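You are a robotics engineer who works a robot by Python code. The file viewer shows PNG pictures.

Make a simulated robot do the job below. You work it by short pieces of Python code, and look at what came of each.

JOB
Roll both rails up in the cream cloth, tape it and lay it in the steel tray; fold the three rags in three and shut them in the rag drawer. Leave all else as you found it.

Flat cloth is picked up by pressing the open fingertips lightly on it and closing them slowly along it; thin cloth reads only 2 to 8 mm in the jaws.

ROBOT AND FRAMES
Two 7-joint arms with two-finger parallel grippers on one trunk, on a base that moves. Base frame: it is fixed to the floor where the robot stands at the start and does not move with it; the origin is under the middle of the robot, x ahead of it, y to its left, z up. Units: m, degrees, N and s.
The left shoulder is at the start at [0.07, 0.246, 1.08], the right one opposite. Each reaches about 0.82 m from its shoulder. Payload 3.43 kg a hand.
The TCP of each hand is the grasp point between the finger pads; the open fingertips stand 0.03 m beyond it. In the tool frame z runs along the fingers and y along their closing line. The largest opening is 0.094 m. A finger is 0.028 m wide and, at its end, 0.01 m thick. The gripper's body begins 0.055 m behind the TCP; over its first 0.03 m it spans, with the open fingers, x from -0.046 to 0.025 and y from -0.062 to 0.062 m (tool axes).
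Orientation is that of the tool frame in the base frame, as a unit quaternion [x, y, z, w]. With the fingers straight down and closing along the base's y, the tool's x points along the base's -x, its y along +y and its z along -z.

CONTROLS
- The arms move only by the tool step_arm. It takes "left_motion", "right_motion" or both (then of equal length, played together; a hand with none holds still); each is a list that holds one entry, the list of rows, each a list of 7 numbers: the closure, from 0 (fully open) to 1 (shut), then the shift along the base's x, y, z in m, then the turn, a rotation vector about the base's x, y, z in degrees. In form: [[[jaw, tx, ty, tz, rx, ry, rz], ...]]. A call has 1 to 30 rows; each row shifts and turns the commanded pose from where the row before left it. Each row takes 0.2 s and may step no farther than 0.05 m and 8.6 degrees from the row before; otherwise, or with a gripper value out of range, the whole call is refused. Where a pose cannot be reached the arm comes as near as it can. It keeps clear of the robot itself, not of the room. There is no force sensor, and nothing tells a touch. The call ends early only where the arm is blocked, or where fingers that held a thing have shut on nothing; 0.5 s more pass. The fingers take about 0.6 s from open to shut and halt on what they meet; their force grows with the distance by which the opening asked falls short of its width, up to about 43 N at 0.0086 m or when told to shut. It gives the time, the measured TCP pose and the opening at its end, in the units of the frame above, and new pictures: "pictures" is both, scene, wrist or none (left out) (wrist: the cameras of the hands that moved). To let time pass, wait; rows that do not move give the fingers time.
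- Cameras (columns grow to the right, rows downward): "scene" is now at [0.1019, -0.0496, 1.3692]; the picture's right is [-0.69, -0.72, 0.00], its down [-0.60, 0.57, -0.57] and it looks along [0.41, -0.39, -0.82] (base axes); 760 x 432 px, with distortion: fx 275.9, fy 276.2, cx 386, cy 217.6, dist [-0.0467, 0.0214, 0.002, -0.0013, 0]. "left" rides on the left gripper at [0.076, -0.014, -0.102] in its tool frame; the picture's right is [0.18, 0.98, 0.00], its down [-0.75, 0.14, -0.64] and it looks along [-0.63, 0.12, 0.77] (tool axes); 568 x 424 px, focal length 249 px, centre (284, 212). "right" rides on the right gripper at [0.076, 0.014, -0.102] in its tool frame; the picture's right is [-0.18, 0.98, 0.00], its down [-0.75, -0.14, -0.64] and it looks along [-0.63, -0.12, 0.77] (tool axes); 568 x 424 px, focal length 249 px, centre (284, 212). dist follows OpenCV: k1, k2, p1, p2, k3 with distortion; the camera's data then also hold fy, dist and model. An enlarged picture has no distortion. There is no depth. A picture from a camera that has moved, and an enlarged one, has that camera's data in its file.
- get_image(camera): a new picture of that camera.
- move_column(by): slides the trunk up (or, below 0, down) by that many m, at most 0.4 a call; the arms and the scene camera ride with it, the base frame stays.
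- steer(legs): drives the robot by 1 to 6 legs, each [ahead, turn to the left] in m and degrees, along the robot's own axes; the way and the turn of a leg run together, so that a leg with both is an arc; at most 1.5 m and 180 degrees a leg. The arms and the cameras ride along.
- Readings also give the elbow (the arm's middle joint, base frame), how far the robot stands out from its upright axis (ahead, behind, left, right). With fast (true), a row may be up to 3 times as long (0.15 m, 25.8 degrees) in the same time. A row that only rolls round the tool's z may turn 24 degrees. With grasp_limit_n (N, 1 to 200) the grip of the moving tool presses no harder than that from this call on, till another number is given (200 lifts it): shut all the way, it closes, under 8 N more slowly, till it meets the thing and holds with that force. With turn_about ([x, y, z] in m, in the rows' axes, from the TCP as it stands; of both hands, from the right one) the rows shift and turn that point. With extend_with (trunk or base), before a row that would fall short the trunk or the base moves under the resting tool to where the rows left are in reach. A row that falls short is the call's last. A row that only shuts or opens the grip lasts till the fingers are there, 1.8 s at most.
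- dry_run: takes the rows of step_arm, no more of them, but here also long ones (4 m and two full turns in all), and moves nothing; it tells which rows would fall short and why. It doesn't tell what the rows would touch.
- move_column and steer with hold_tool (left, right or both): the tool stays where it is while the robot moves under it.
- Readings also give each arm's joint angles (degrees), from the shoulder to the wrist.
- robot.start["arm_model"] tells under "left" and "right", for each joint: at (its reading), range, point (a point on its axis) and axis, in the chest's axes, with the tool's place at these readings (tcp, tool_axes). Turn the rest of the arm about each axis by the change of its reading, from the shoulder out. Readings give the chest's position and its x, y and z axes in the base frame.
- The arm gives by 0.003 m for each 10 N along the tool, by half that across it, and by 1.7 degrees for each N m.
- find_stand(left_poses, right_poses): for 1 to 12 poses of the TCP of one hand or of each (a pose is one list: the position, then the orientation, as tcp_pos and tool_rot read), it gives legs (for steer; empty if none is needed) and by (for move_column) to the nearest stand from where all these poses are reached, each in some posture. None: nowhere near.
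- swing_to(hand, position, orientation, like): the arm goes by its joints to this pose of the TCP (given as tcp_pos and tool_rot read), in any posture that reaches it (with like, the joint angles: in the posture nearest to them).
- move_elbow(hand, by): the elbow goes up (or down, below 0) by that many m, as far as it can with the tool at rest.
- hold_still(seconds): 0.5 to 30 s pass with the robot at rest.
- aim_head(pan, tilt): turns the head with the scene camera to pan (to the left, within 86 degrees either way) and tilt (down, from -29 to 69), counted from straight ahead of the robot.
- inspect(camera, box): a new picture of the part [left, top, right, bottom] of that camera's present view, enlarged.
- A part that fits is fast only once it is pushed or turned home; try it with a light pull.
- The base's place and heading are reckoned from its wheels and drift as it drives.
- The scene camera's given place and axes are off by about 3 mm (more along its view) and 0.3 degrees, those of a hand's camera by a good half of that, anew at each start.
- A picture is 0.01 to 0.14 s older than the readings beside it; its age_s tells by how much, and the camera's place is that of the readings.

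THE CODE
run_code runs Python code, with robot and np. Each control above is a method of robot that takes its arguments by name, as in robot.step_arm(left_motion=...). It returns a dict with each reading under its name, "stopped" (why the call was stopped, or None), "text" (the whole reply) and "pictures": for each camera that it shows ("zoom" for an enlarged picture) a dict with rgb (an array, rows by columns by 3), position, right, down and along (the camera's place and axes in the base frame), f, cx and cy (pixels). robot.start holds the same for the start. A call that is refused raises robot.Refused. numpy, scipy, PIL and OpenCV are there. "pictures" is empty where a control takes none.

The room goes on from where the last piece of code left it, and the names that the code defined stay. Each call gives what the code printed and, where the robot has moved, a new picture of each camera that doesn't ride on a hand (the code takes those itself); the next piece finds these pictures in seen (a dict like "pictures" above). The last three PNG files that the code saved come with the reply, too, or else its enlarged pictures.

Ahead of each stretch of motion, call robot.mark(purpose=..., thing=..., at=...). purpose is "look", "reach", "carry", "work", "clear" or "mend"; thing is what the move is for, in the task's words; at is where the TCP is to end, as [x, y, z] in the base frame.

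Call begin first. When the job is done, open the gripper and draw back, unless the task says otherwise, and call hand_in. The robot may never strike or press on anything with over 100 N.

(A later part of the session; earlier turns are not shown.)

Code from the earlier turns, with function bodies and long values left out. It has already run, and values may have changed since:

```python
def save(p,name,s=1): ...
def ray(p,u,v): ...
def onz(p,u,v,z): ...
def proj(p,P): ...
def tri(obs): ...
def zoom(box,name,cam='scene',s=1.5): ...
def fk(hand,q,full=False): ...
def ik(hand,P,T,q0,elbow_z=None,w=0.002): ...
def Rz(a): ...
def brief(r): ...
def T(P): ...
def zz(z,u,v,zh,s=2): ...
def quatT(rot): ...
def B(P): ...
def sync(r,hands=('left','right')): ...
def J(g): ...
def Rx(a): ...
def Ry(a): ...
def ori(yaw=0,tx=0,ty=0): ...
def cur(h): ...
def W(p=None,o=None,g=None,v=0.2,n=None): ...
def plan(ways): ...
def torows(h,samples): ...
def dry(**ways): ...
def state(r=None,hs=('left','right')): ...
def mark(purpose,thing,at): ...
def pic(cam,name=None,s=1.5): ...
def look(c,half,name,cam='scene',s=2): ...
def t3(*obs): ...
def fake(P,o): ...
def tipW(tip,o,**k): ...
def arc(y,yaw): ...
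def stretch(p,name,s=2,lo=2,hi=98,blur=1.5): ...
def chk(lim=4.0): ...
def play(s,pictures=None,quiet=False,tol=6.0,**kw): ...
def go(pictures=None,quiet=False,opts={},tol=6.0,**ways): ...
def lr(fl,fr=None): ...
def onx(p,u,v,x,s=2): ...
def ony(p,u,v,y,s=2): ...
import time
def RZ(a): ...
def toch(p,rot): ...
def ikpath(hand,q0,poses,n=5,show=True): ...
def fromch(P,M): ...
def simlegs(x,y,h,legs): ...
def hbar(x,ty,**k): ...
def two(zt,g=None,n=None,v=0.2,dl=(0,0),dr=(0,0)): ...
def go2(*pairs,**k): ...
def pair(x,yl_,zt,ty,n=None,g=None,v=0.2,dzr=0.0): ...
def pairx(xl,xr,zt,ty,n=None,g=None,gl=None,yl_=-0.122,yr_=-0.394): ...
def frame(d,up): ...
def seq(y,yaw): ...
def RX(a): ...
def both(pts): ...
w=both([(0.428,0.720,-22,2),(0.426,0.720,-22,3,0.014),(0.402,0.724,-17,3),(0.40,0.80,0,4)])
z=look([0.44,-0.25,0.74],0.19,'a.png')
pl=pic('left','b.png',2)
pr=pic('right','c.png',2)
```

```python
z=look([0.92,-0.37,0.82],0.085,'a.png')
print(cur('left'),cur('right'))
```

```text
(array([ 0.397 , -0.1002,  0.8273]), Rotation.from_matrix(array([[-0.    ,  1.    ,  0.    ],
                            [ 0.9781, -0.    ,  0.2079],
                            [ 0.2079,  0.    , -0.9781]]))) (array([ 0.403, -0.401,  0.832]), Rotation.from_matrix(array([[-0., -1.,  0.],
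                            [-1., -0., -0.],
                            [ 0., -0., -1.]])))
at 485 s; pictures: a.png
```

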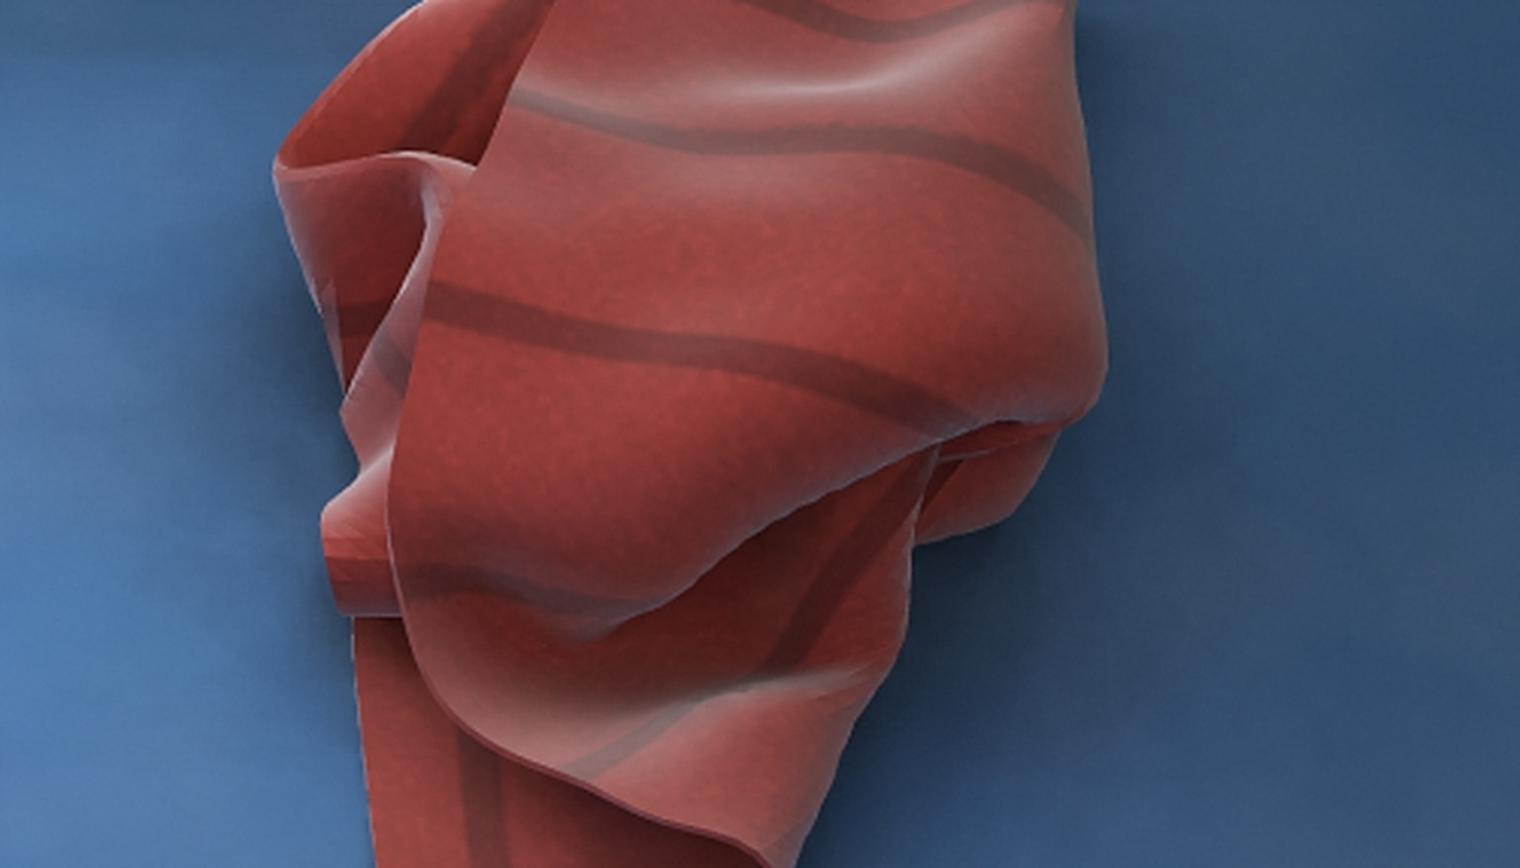

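```python
z=look([0.91,-0.36,0.81],0.135,'a.png'); zred=z
```

```text
at 485 s; pictures: a.png
```

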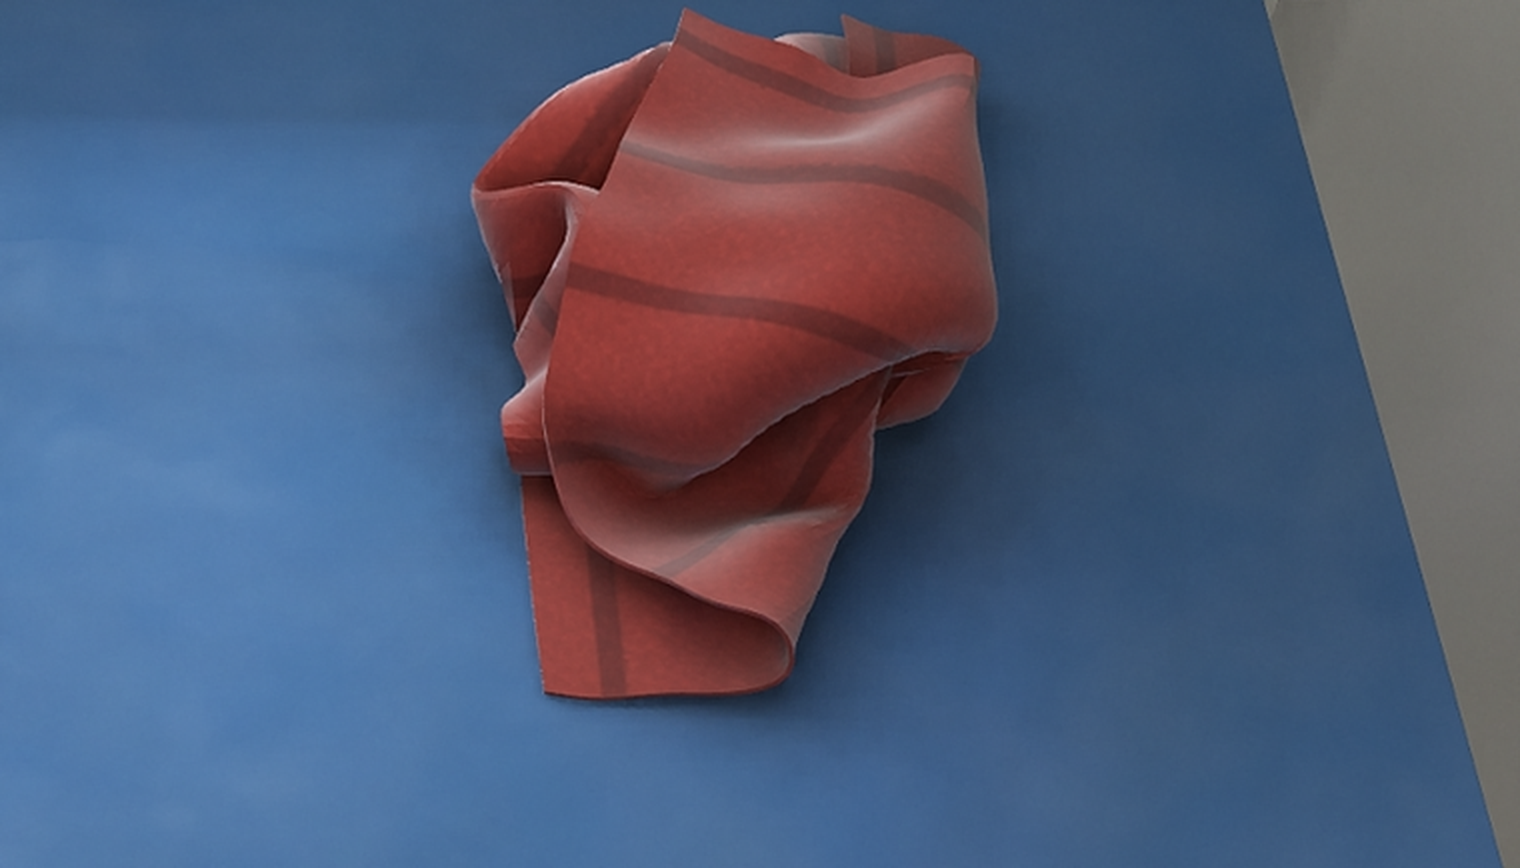

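```python
print('K1',zz(z,545,692,0.802),'loop',zz(z,795,655,0.812),zz(z,830,570,0.812),zz(z,866,500,0.812),'hem',zz(z,700,697,0.802),zz(z,700,595,0.825))
qr=[52.7, 74.7, 77.0, 140.1, -113.0, -81.8, 7.4]
oP=RZ(-15)*ori(0,ty=-28)
print(oP.apply([0,0,1]),oP.apply([0,1,0]))
oH=RZ(50)*ori(0,ty=-45)
q=ikpath('right',qr,[(np.array([0.403,-0.401,0.802]),ori(90)),(np.array([0.52,-0.39,0.89]),ori(55,ty=-5)),(np.array([0.83,-0.355,0.87]),oP),(np.array([0.855,-0.36,0.808]),oP),(np.array([0.82,-0.33,1.05]),oP),(np.array([0.72,-0.22,1.27]),oH)],n=2)
```

```text
K1 [ 0.8323 -0.3104  0.802 ] loop [ 0.8335 -0.3679  0.812 ] [ 0.8586 -0.3795  0.812 ] [ 0.8797 -0.3911  0.812 ] hem [ 0.8297 -0.3467  0.802 ] [ 0.8415 -0.3446  0.825 ]
[ 0.4535 -0.1215 -0.8829] [0.2588 0.9659 0.    ]
[ 0.462 -0.396  0.846] [  60.   73.   83.  139. -100.  -87.   23.] 0.0 [ 0.17 -0.51 -0.06]
[ 0.52 -0.39  0.89] [ 67.  69.  88. 134. -89. -93.  40.] 0.0 [ 0.19 -0.51 -0.05]
[ 0.675 -0.372  0.88 ] [ 67.  52.  93. 110. -99. -85.  65.] 0.0 [ 0.26 -0.46 -0.08]
[ 0.83  -0.355  0.87 ] [  68.   28.   95.   73. -111.  -79.   89.] 0.0 [ 0.32 -0.36 -0.1 ]
[ 0.842 -0.358  0.839] [  66.   25.   94.   65. -113.  -73.   85.] 0.0 [ 0.32 -0.34 -0.11]
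[ 0.855 -0.36   0.808] [  65.   20.   94.   55. -115.  -66.   80.] 0.0 [ 0.33 -0.32 -0.12]
[ 0.837 -0.345  0.929] [  74.   28.   97.   76. -104.  -86.   90.] 0.0 [ 0.33 -0.36 -0.07]
[ 0.82 -0.33  1.05] [  85.   30.  100.   84.  -89. -102.   98.] 0.0 [ 0.33 -0.37 -0.02]
[ 0.77  -0.275  1.16 ] [ 86.  39. 111. 101. -83. -96.  71.] 0.0 [ 0.31 -0.41 -0.  ]
[ 0.72 -0.22  1.27] [ 87.  36. 126. 101. -66. -96.  41.] 0.0 [ 0.32 -0.4   0.01]
at 485 s; pictures: none, as the robot has not moved
```

```python
oP=RZ(-22)*ori(0,ty=-28); dP=oP.apply([0,0,1])
tP=np.array([0.856,-0.365,0.809])
mark('reach','red rag',tP-0.09*dP)
r=go(right=[tipW([0.44,-0.395,0.86],ori(75,ty=0),g=0.02),tipW([0.62,-0.38,0.89],ori(30,ty=-15),g=0.04),tipW(tP-0.06*dP,oP,g=0.056)],pictures='wrist')
z=look([0.88,-0.36,0.82],0.11,'a.png'); pr=pic('right','b.png',2)
```

```text
t=489.5 right at [ 0.8165 -0.3502  0.8883] err [-0.3184 -1.0408 -0.1653] mm 0.3deg gap 0.0567 q [67.0, 25.8, 96.1, 70.6, -112.0, -82.2, 96.9] el [ 0.4772 -0.5218  1.127 ] chest z 1.231
at 489 s; pictures: scene, a.png, b.png
```

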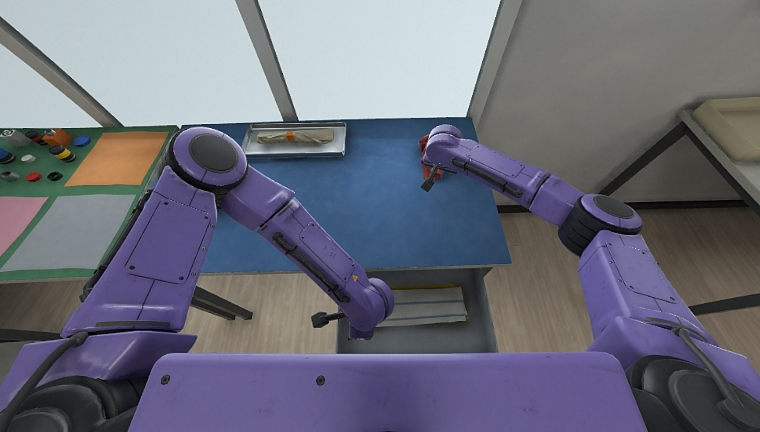

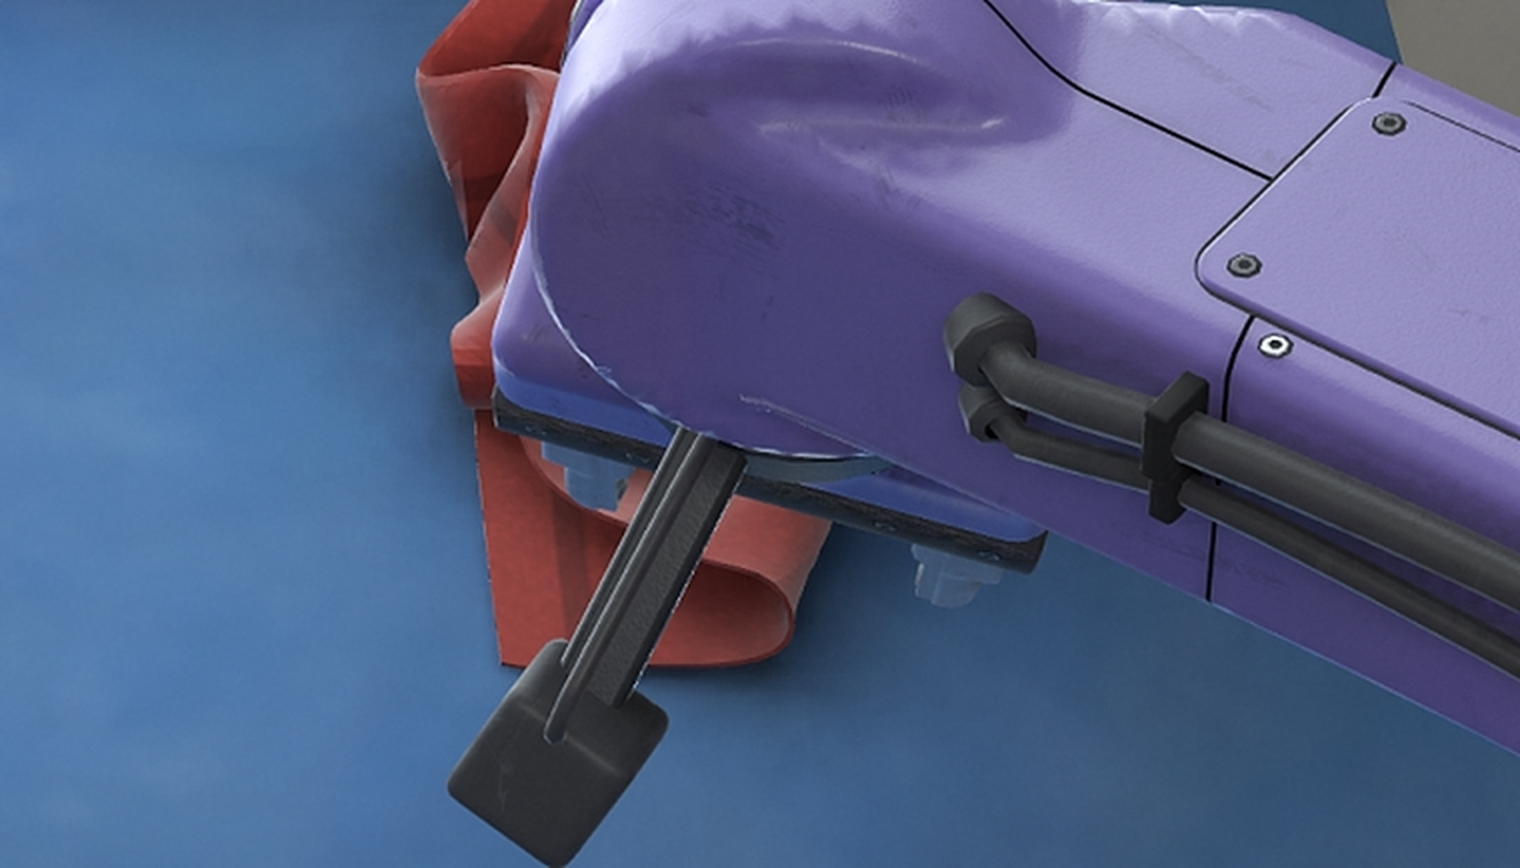

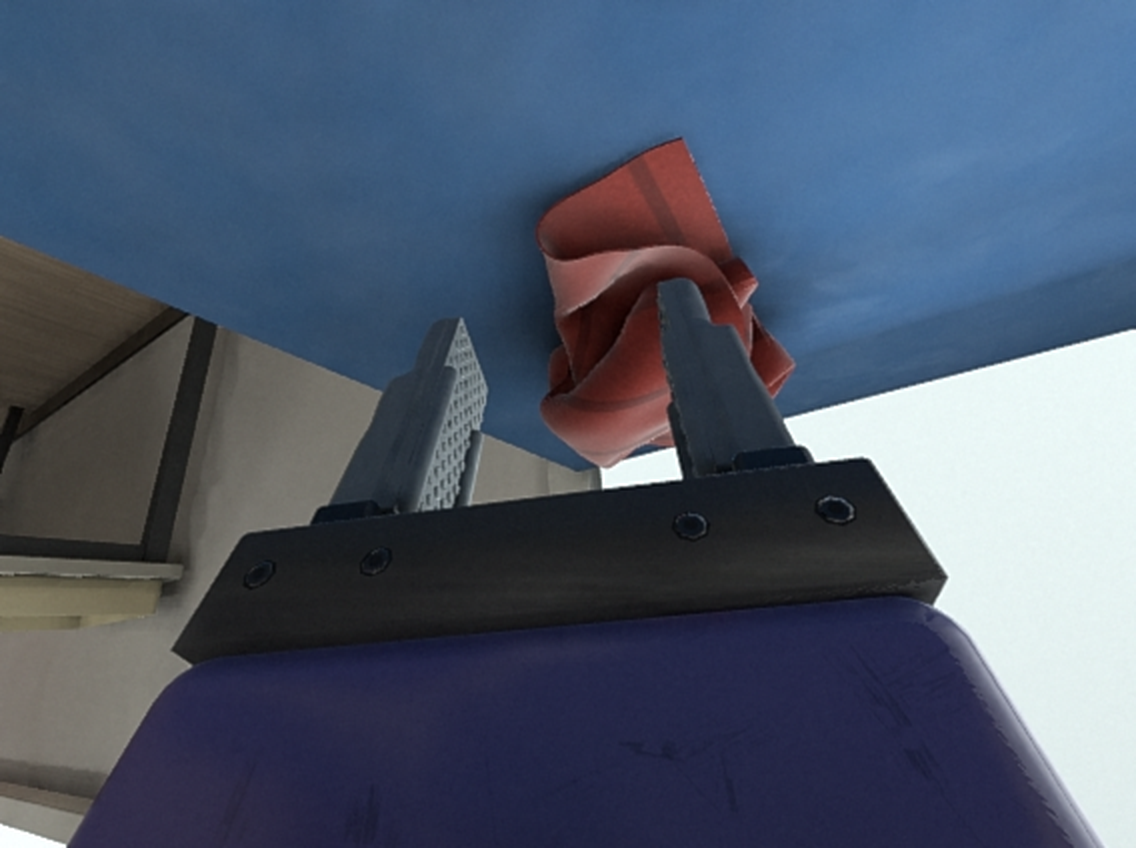

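```python
print(t3((zred,545,692),(pr,682,138)),t3((zred,793,655),(pr,538,233)))
tP=np.array([0.850,-0.363,0.8095])
mark('reach','red rag',tP-0.03*dP)
r=go(right=[tipW(tP,oP,n=4),tipW(tP,oP,g=0,n=6)],opts=dict(grasp_limit_n=35))
mark('carry','red rag',tP+np.array([-0.03,0.01,0.11]))
r=go(right=[tipW(tP+np.array([-0.02,0.005,0.08]),oP,n=4)])
z=look([0.88,-0.36,0.84],0.13,'a.png'); pr=pic('right','b.png',2)
```

```text
(array([ 0.8102, -0.3053,  0.832 ]), [0.0011, 0.0011]) (array([ 0.8425, -0.3702,  0.8017]), [0.0007, 0.0007])
t=492.9 right at [ 0.8368 -0.3594  0.8367] err [-0.1372 -1.645   0.7116] mm 0.3deg gap 0.0021 q [64.2, 19.3, 94.7, 55.6, -115.8, -71.3, 89.1] el [ 0.4815 -0.4903  1.11  ] chest z 1.2313
t=494.1 right at [ 0.816  -0.3539  0.9165] err [-0.9178 -1.1736  0.5116] mm 0.3deg gap 0.0021 q [68.4, 27.6, 98.2, 73.9, -109.2, -86.6, 97.4] el [ 0.4778 -0.531   1.135 ] chest z 1.2302
at 494 s; pictures: scene, a.png, b.png
```

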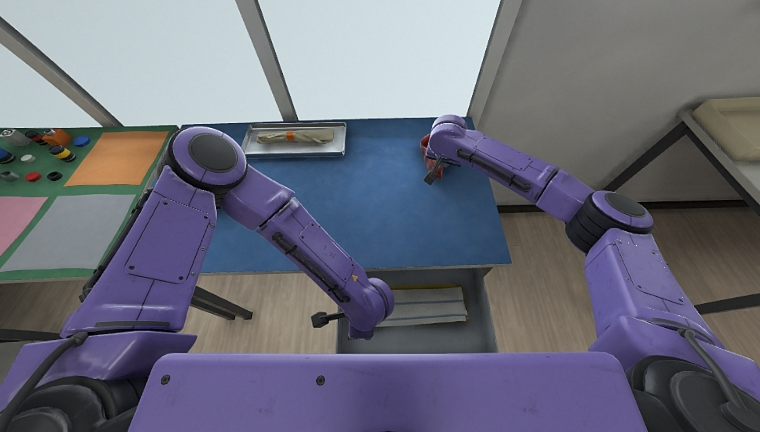

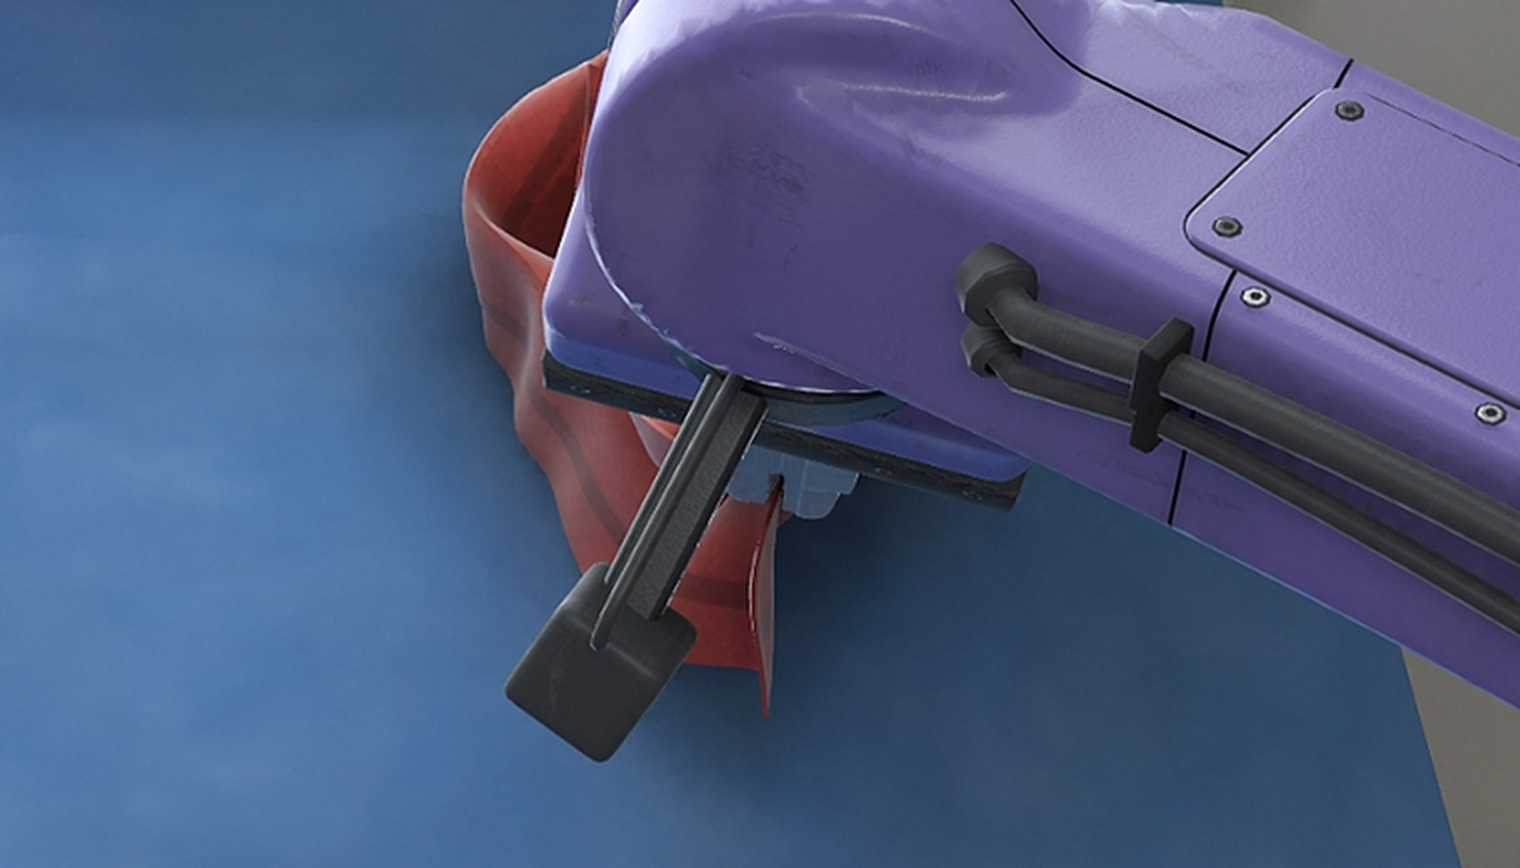

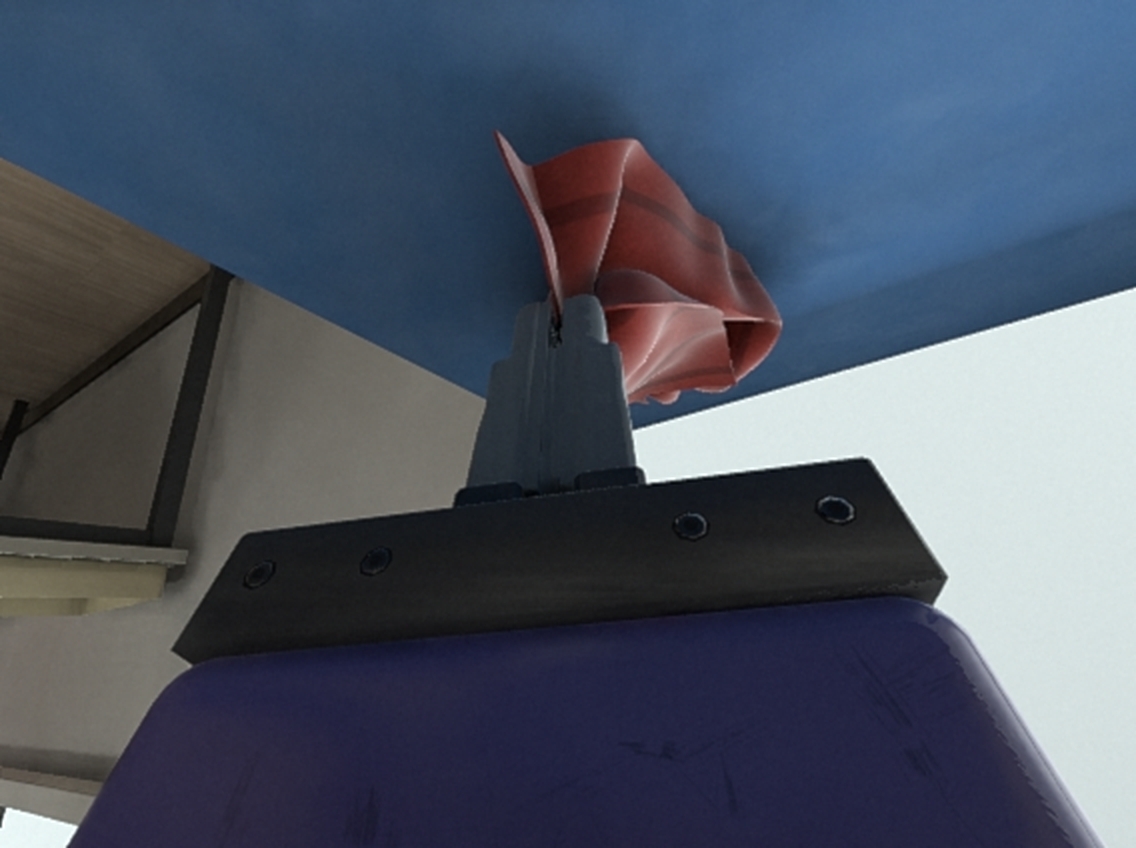

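```python
oH=RZ(30)*ori(0,ty=-35)
oLs=RZ(-60)*ori(0,ty=-50)
wr=[tipW([0.81,-0.33,1.08],RZ(-5)*ori(0,ty=-30),n=6),tipW([0.73,-0.25,1.26],oH,n=9)]
wl=[tipW([0.43,-0.08,0.90],ori(-85,ty=-5),g=0.025,n=6),tipW([0.61,-0.04,1.0],oLs,g=0.036,n=9)]
dry(left=wl,right=wr)
mark('carry','red rag',[0.715,-0.26,1.285])
r=go(left=wl,right=wr)
time.sleep(3)
z=look([0.72,-0.25,1.05],0.2,'a.png'); pl=pic('left','b.png',2); pr=pic('right','c.png',1.5)
```

```text
dry 15 rows: left hand would fall short: row 7, 8, 9 (row 7: joint 4 at its end (1 is at the shoulder); short by 0.011 m and 3.0 degrees; another posture of the arm reaches the last pose; with extend_with the robot looks for a place from which the rows are in reach)
NOTE ['left hand out of reach, approached as far as the arm can: row 7 (row 7: joint 4 at its end (1 is at the shoulder); short by 0.011 m and 3.0 degrees)']
t=496.7 left at [ 0.438  -0.0781  0.9334] err [-160.5225  -57.9641  -85.8836] mm 51.4deg gap 0.0246 q [112.2, 30.6, 48.0, 144.0, -92.6, -66.9, 50.7] el [0.4961 0.1987 1.31  ] chest z 1.2298
t=496.7 right at [ 0.7857 -0.3228  1.1263] err [  70.6368  -64.1613 -158.2746] mm 31.8deg gap 0.0021 q [83.7, 35.2, 107.6, 92.5, -86.4, -104.3, 86.0] el [ 0.4756 -0.566   1.211 ] chest z 1.2298
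Traceback (most recent call last):
  File "code197", line 7, in <module>
    r=go(left=wl,right=wr)
  File "code41", line 21, in go
    def go(pictures=None,quiet=False,opts={},tol=6.0,**ways): return play(plan(ways),pictures,quiet,tol,**opts)
                                                                     ~~~~^^^^^^^^^^^^^^^^^^^^^^^^^^^^^^^^^^^^^^
  File "code41", line 15, in play
    state(r,list(s));sync(r,list(s));raise RuntimeError('stopped or short')
                                     ^^^^^^^^^^^^^^^^^^^^^^^^^^^^^^^^^^^^^^
RuntimeError: stopped or short
at 497 s; pictures: scene
```

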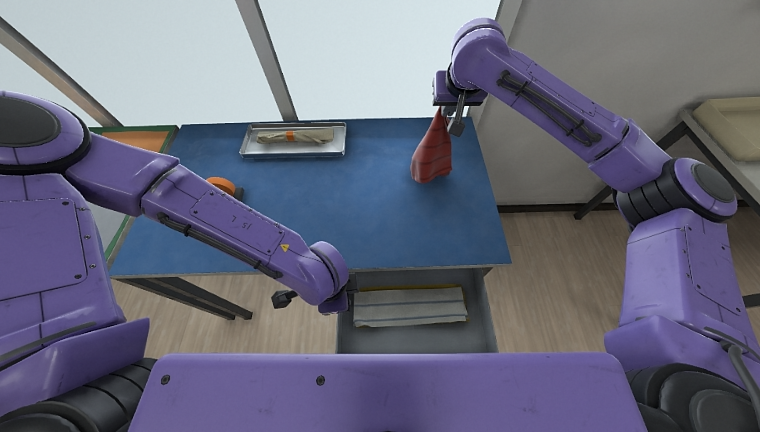

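```python
wr=[tipW([0.77,-0.29,1.18],RZ(12)*ori(0,ty=-32),n=4),tipW([0.73,-0.25,1.26],oH,n=5)]
wl=[tipW([0.53,-0.085,0.94],RZ(-15)*ori(-65,ty=-8),g=0.03,n=4),tipW([0.63,-0.06,1.0],oLs,g=0.036,n=5)]
print((cur('left')[1].inv()*oLs).magnitude()*57.3)
dry(left=wl,right=wr)
```

```text
51.368781824753874
dry 10 rows: every row is in reach
at 499 s; pictures: scene
```

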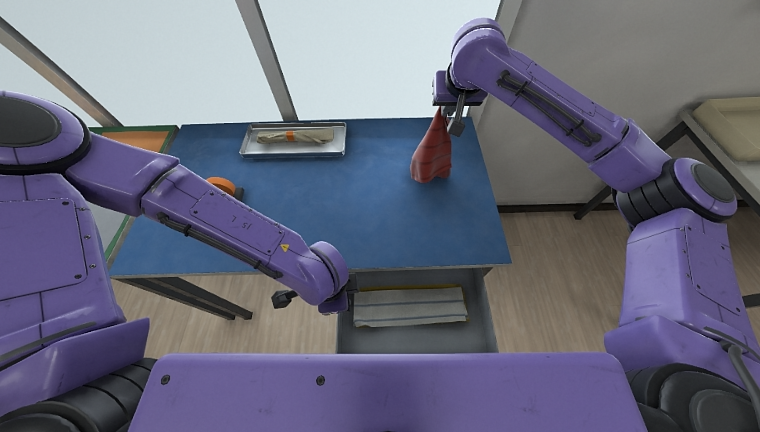

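```python
mark('carry','red rag',[0.715,-0.26,1.285])
r=go(left=wl,right=wr)
time.sleep(3)
z=look([0.72,-0.25,1.05],0.2,'a.png'); pl=pic('left','b.png',2); pr=pic('right','c.png',1.5)
```

```text
t=501.9 left at [ 0.6189 -0.0399  1.0195] err [0.35   0.1954 0.2164] mm 0.2deg gap 0.0355 q [109.4, 72.9, 52.5, 130.9, -89.7, -25.6, 4.0] el [0.3597 0.3442 1.249 ] chest z 1.2303
t=501.9 right at [ 0.7153 -0.2585  1.2846] err [0.196  0.1084 0.0254] mm 0.4deg gap 0.0021 q [94.4, 33.6, 119.4, 97.8, -64.5, -110.9, 66.0] el [ 0.4773 -0.5613  1.265 ] chest z 1.2303
at 504 s; pictures: scene, a.png, b.png, c.png
```

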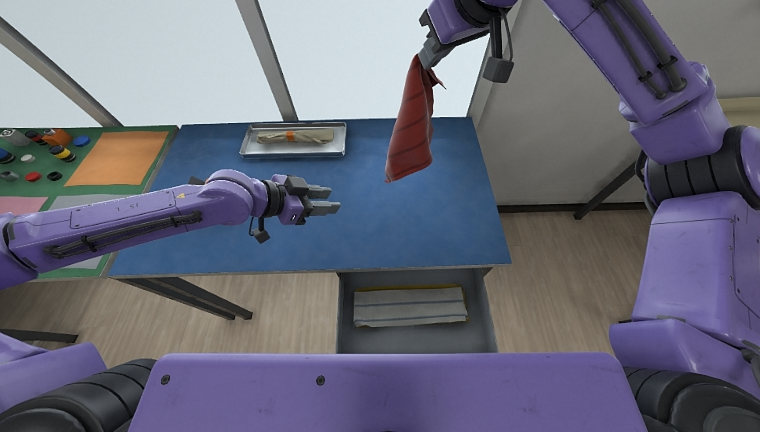

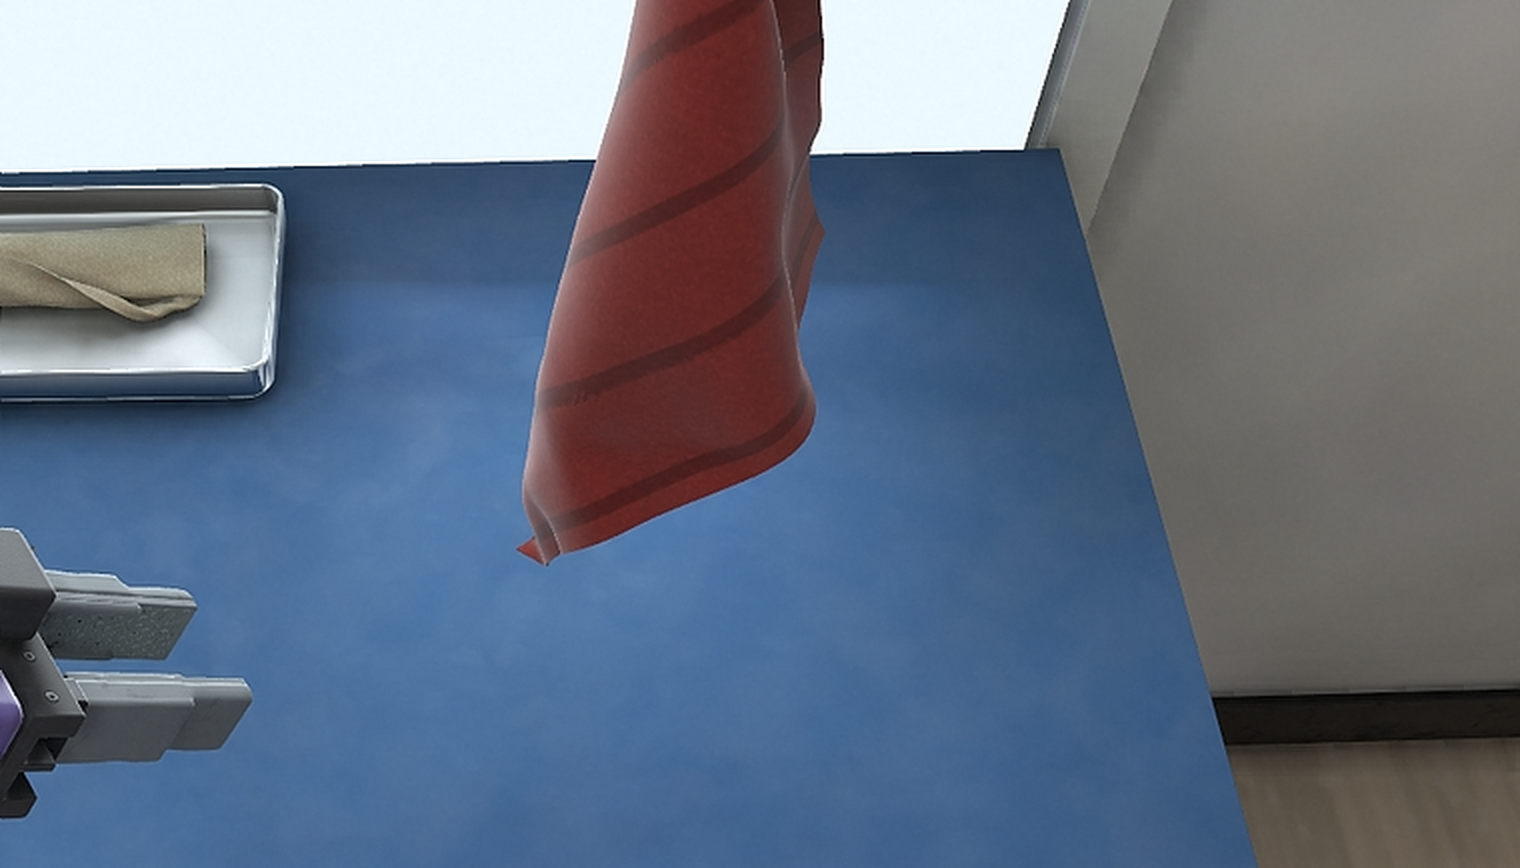

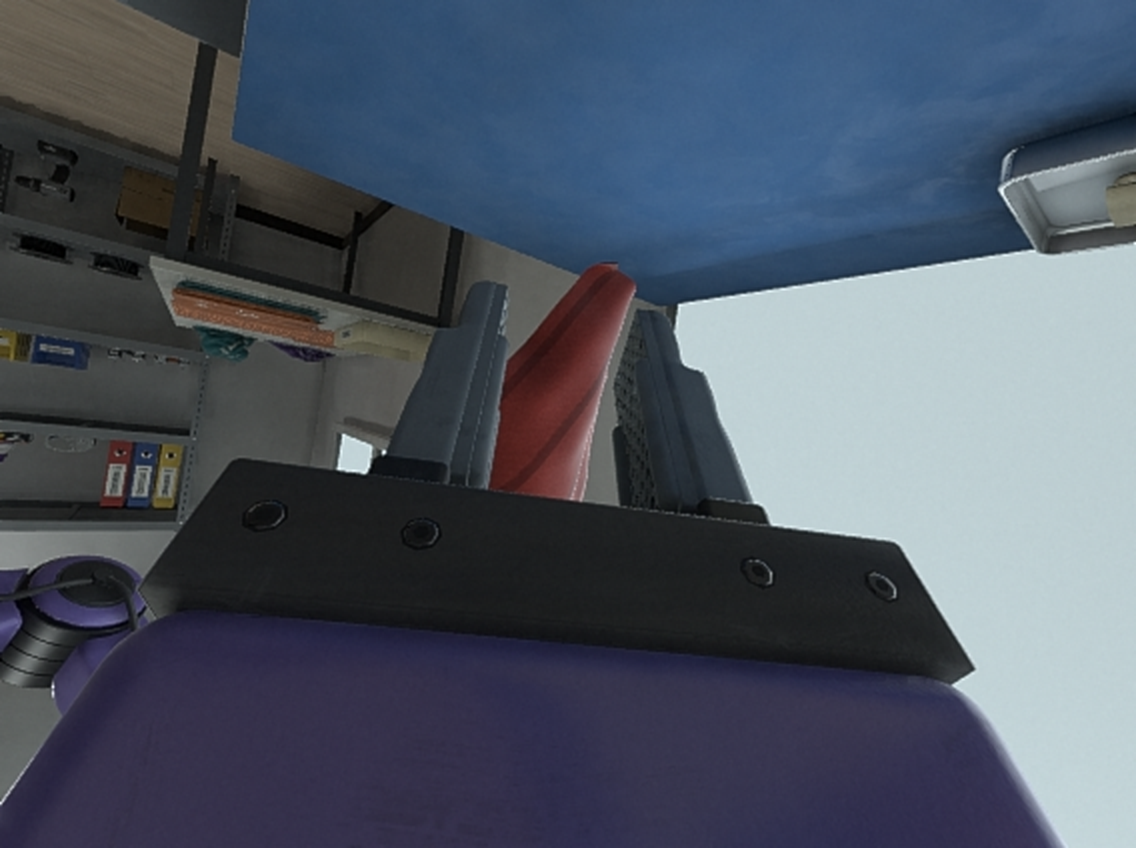

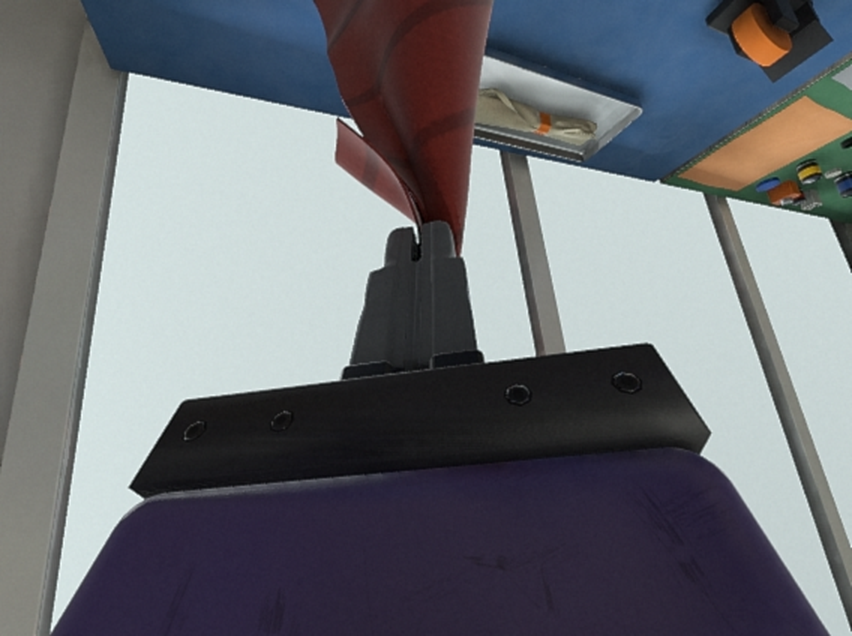

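```python
z=look([0.73,-0.22,0.97],0.08,'a.png')
z2=look([0.73,-0.25,1.13],0.22,'c.png')
zl=robot.inspect(camera='left',box=[220,115,380,235])['pictures']['zoom']; save(zl,'b.png',2)
```

```text
at 504 s; pictures: a.png, c.png, b.png
```

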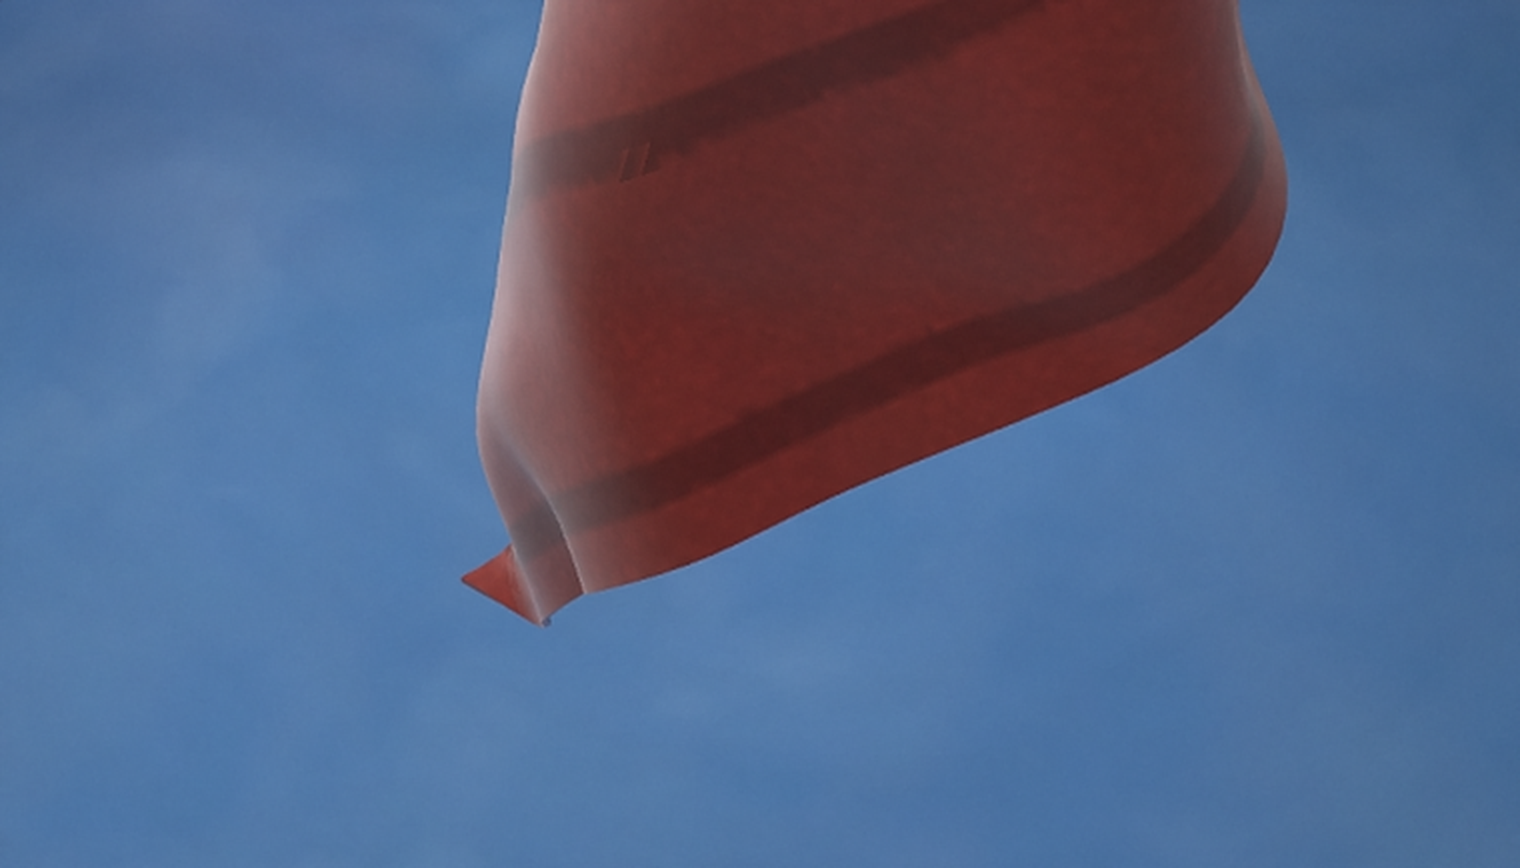

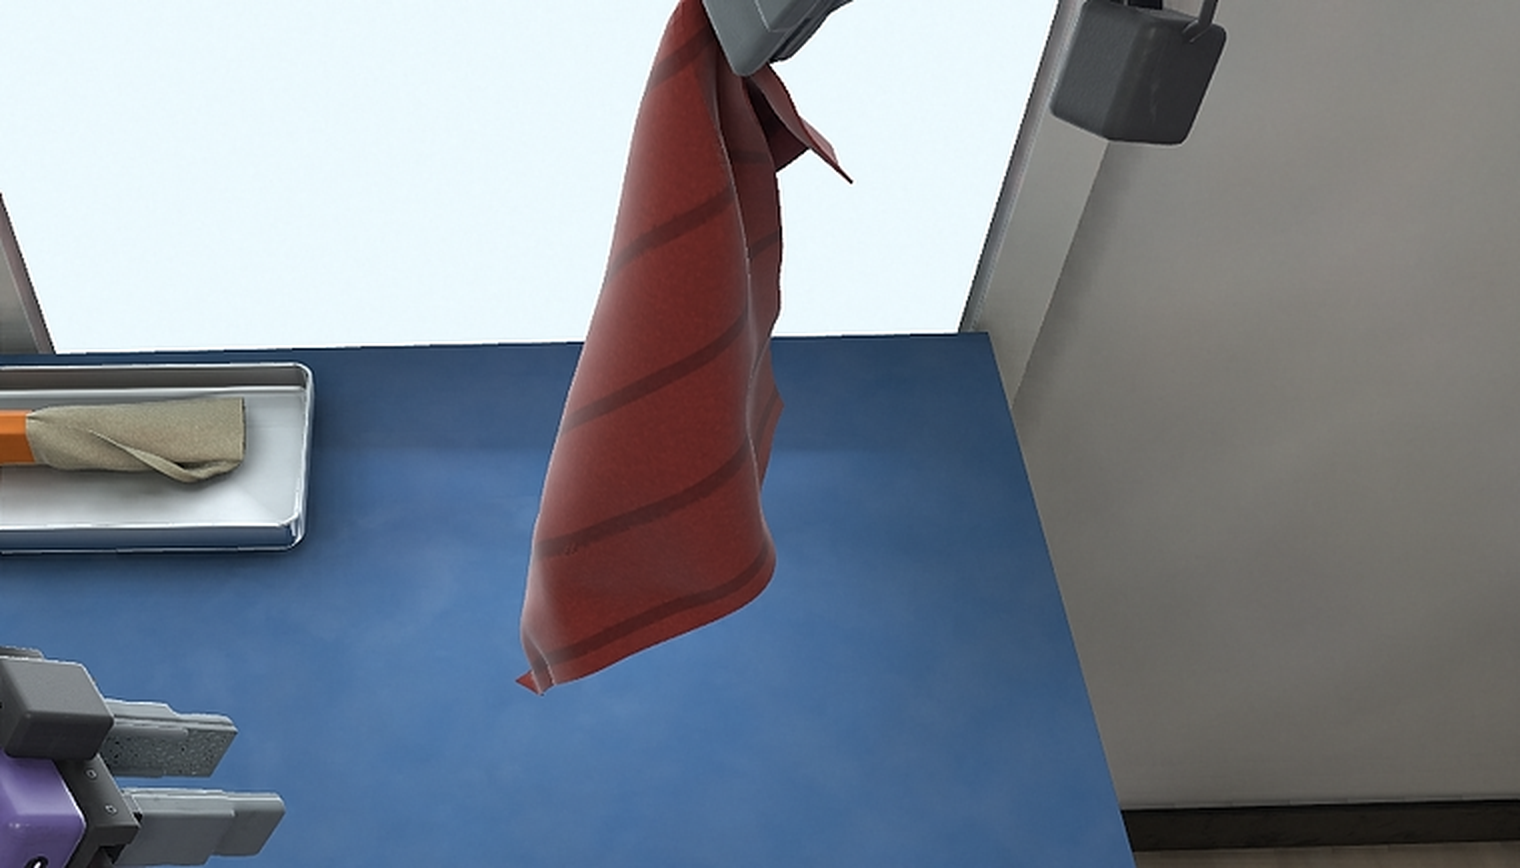

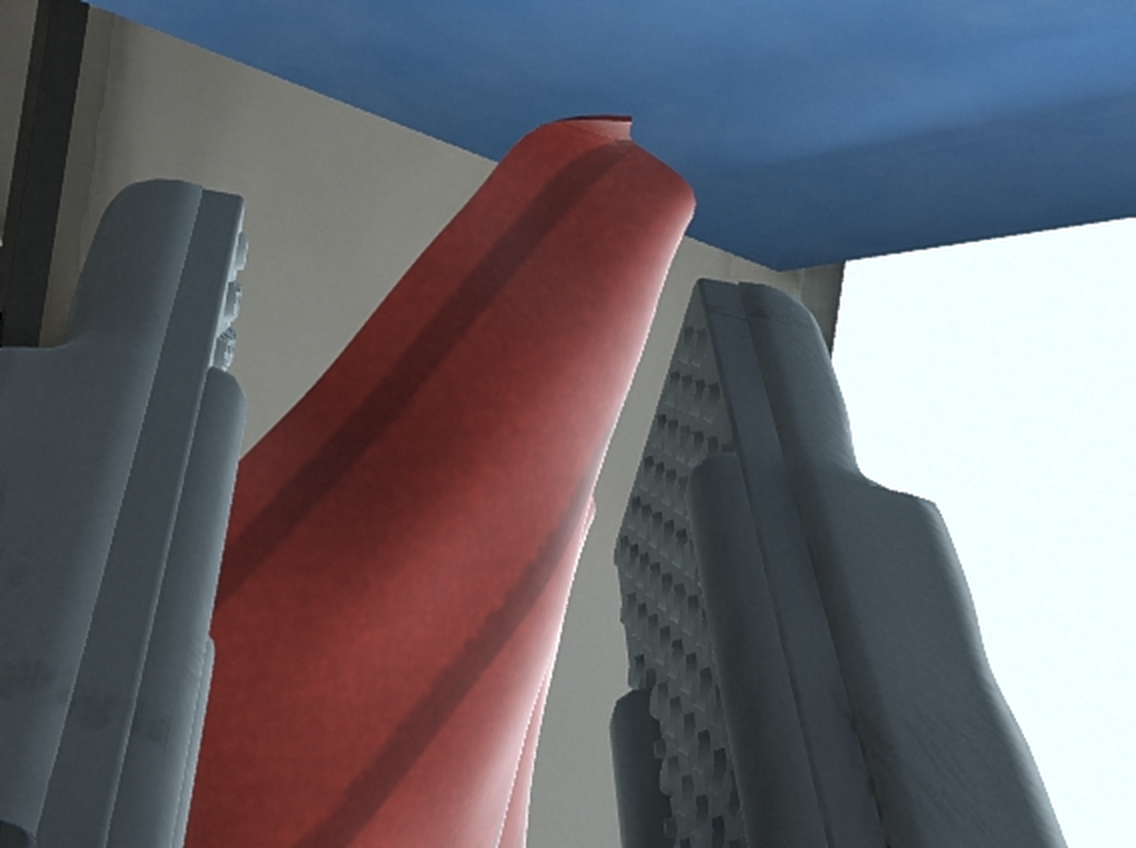

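```python
oH2=ori(165,ty=-12)
wr=[tipW([0.725,-0.24,1.26],oH2,n=18)]
q=ikpath('right',[94.4, 33.6, 119.4, 97.8, -64.5, -110.9, 66.0],[(np.array([0.73,-0.25,1.26]),oH),(np.array([0.725,-0.24,1.26]),oH2)],n=5)
dry(right=wr)
print('K3',t3((z,462,580),(zl,631,117)))
```

```text
[ 0.729 -0.248  1.26 ] [  93.   30.  123.   92.  -58. -118.   40.] 0.0 [ 0.33 -0.37  0.03]
[ 0.728 -0.246  1.26 ] [  93.   25.  125.   85.  -51. -129.   16.] 0.0 [ 0.34 -0.35  0.03]
[ 0.727 -0.244  1.26 ] [  95.   20.  125.   78.  -44. -141.   -4.] 0.0 [ 0.35 -0.32  0.04]
[ 0.726 -0.242  1.26 ] [  96.   15.  124.   73.  -37. -153.  -21.] 0.0 [ 0.35 -0.3   0.05]
[ 0.725 -0.24   1.26 ] [  98.   12.  122.   71.  -31. -163.  -39.] 0.0 [ 0.35 -0.28  0.06]
dry 18 rows: every row is in reach
K3 (array([ 0.7422, -0.1782,  0.9177]), [0.0017, 0.0017])
at 504 s; pictures: scene
```

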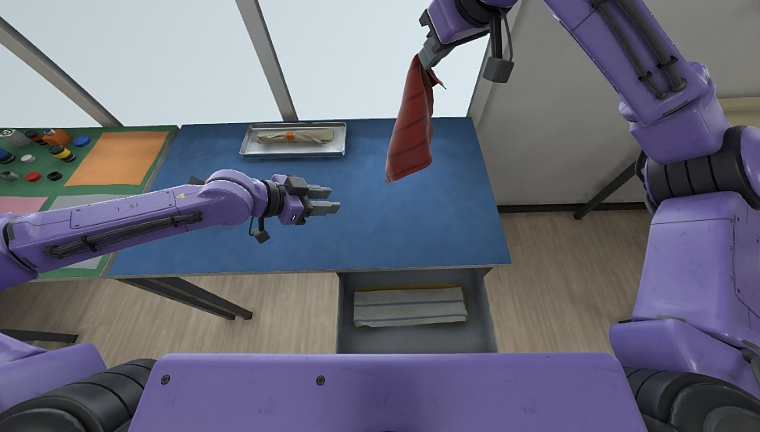

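```python
oH2=ori(165,ty=-20); tH=np.array([0.725,-0.25,1.245])
wr=[tipW(tH,oH2,n=19)]
q=ikpath('right',[94.4, 33.6, 119.4, 97.8, -64.5, -110.9, 66.0],[(np.array([0.73,-0.25,1.26]),oH),(tH,oH2)],n=2)
assert abs(q[5])<158
mark('carry','red rag',tH+np.array([-0.01,0,0.028]))
r=go(right=wr)
time.sleep(3)
z2=look([0.73,-0.25,1.10],0.24,'a.png'); pl=pic('left','b.png',2); pr=pic('right','c.png',1.5)
```

```text
[ 0.728 -0.25   1.252] [  92.   24.  126.   86.  -52. -134.    7.] 0.0 [ 0.34 -0.34  0.03]
[ 0.725 -0.25   1.245] [  90.   15.  128.   84.  -43. -162.  -38.] 0.0 [ 0.36 -0.3   0.02]
Traceback (most recent call last):
  File "code202", line 4, in <module>
    assert abs(q[5])<158
           ^^^^^^^^^^^^^
AssertionError
at 504 s; pictures: none, as the robot has not moved
```

```python
for yaw,tx,ty,t in [(165,0,-20,[0.725,-0.25,1.245]),(165,15,-20,[0.725,-0.25,1.245]),(165,-15,-20,[0.725,-0.25,1.245]),(165,25,-15,[0.725,-0.23,1.245]),(165,20,-25,[0.725,-0.23,1.245]),(160,25,-25,[0.725,-0.23,1.245])]:
    o=ori(yaw,tx,ty)
    q=ikpath('right',[94.4, 33.6, 119.4, 97.8, -64.5, -110.9, 66.0],[(np.array([0.73,-0.25,1.26]),oH),(np.array(t),o)],n=8,show=False)
    print(yaw,tx,ty,np.round(q),np.round(o.apply([0,0,1]),2),np.round(o.inv().apply([0,0,-1]),2))
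print(oH.inv().apply([0,0,-1]))
```

```text
165 0 -20 [  91.   16.  127.   84.  -44. -159.  -41.] [ 0.34 -0.   -0.94] [-0.33  0.09  0.94]
165 15 -20 [  84.   21.  136.   89.  -54. -141.  -58.] [ 0.33  0.26 -0.91] [-0.27  0.32  0.91]
165 -15 -20 [ 103.   13.  109.   78.  -35. -163.  -34.] [ 0.33 -0.26 -0.91] [-0.39 -0.15  0.91]
165 25 -15 [  81.   20.  139.   85.  -53. -133.  -64.] [ 0.23  0.42 -0.88] [-0.14  0.46  0.88]
165 20 -25 [  81.   22.  137.   94.  -63. -130.  -65.] [ 0.4   0.34 -0.85] [-0.33  0.41  0.85]
160 25 -25 [  79.   24.  138.   95.  -64. -124.  -65.] [ 0.38  0.42 -0.82] [-0.27  0.5   0.82]
[ 0.5736 -0.      0.8192]
at 504 s; pictures: none, as the robot has not moved
```

```python
oH2=ori(165,15,-15); tH=np.array([0.725,-0.24,1.255])
wr=[tipW(tH,oH2,n=19)]
mark('carry','red rag',tH-0.03*oH2.apply([0,0,1]))
r=go(right=wr)
time.sleep(3)
z2=look([0.73,-0.25,1.10],0.24,'a.png'); pl=pic('left','b.png',2); pr=pic('right','c.png',1.5)
```

```text
t=508.5 right at [ 0.7175 -0.2474  1.2831] err [-0.0313  0.3287  0.1096] mm 0.4deg gap 0.0023 q [95.6, 23.4, 121.6, 81.3, -46.4, -130.4, -63.7] el [ 0.498  -0.5146  1.273 ] chest z 1.2306
at 512 s; pictures: scene, a.png, b.png, c.png
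```

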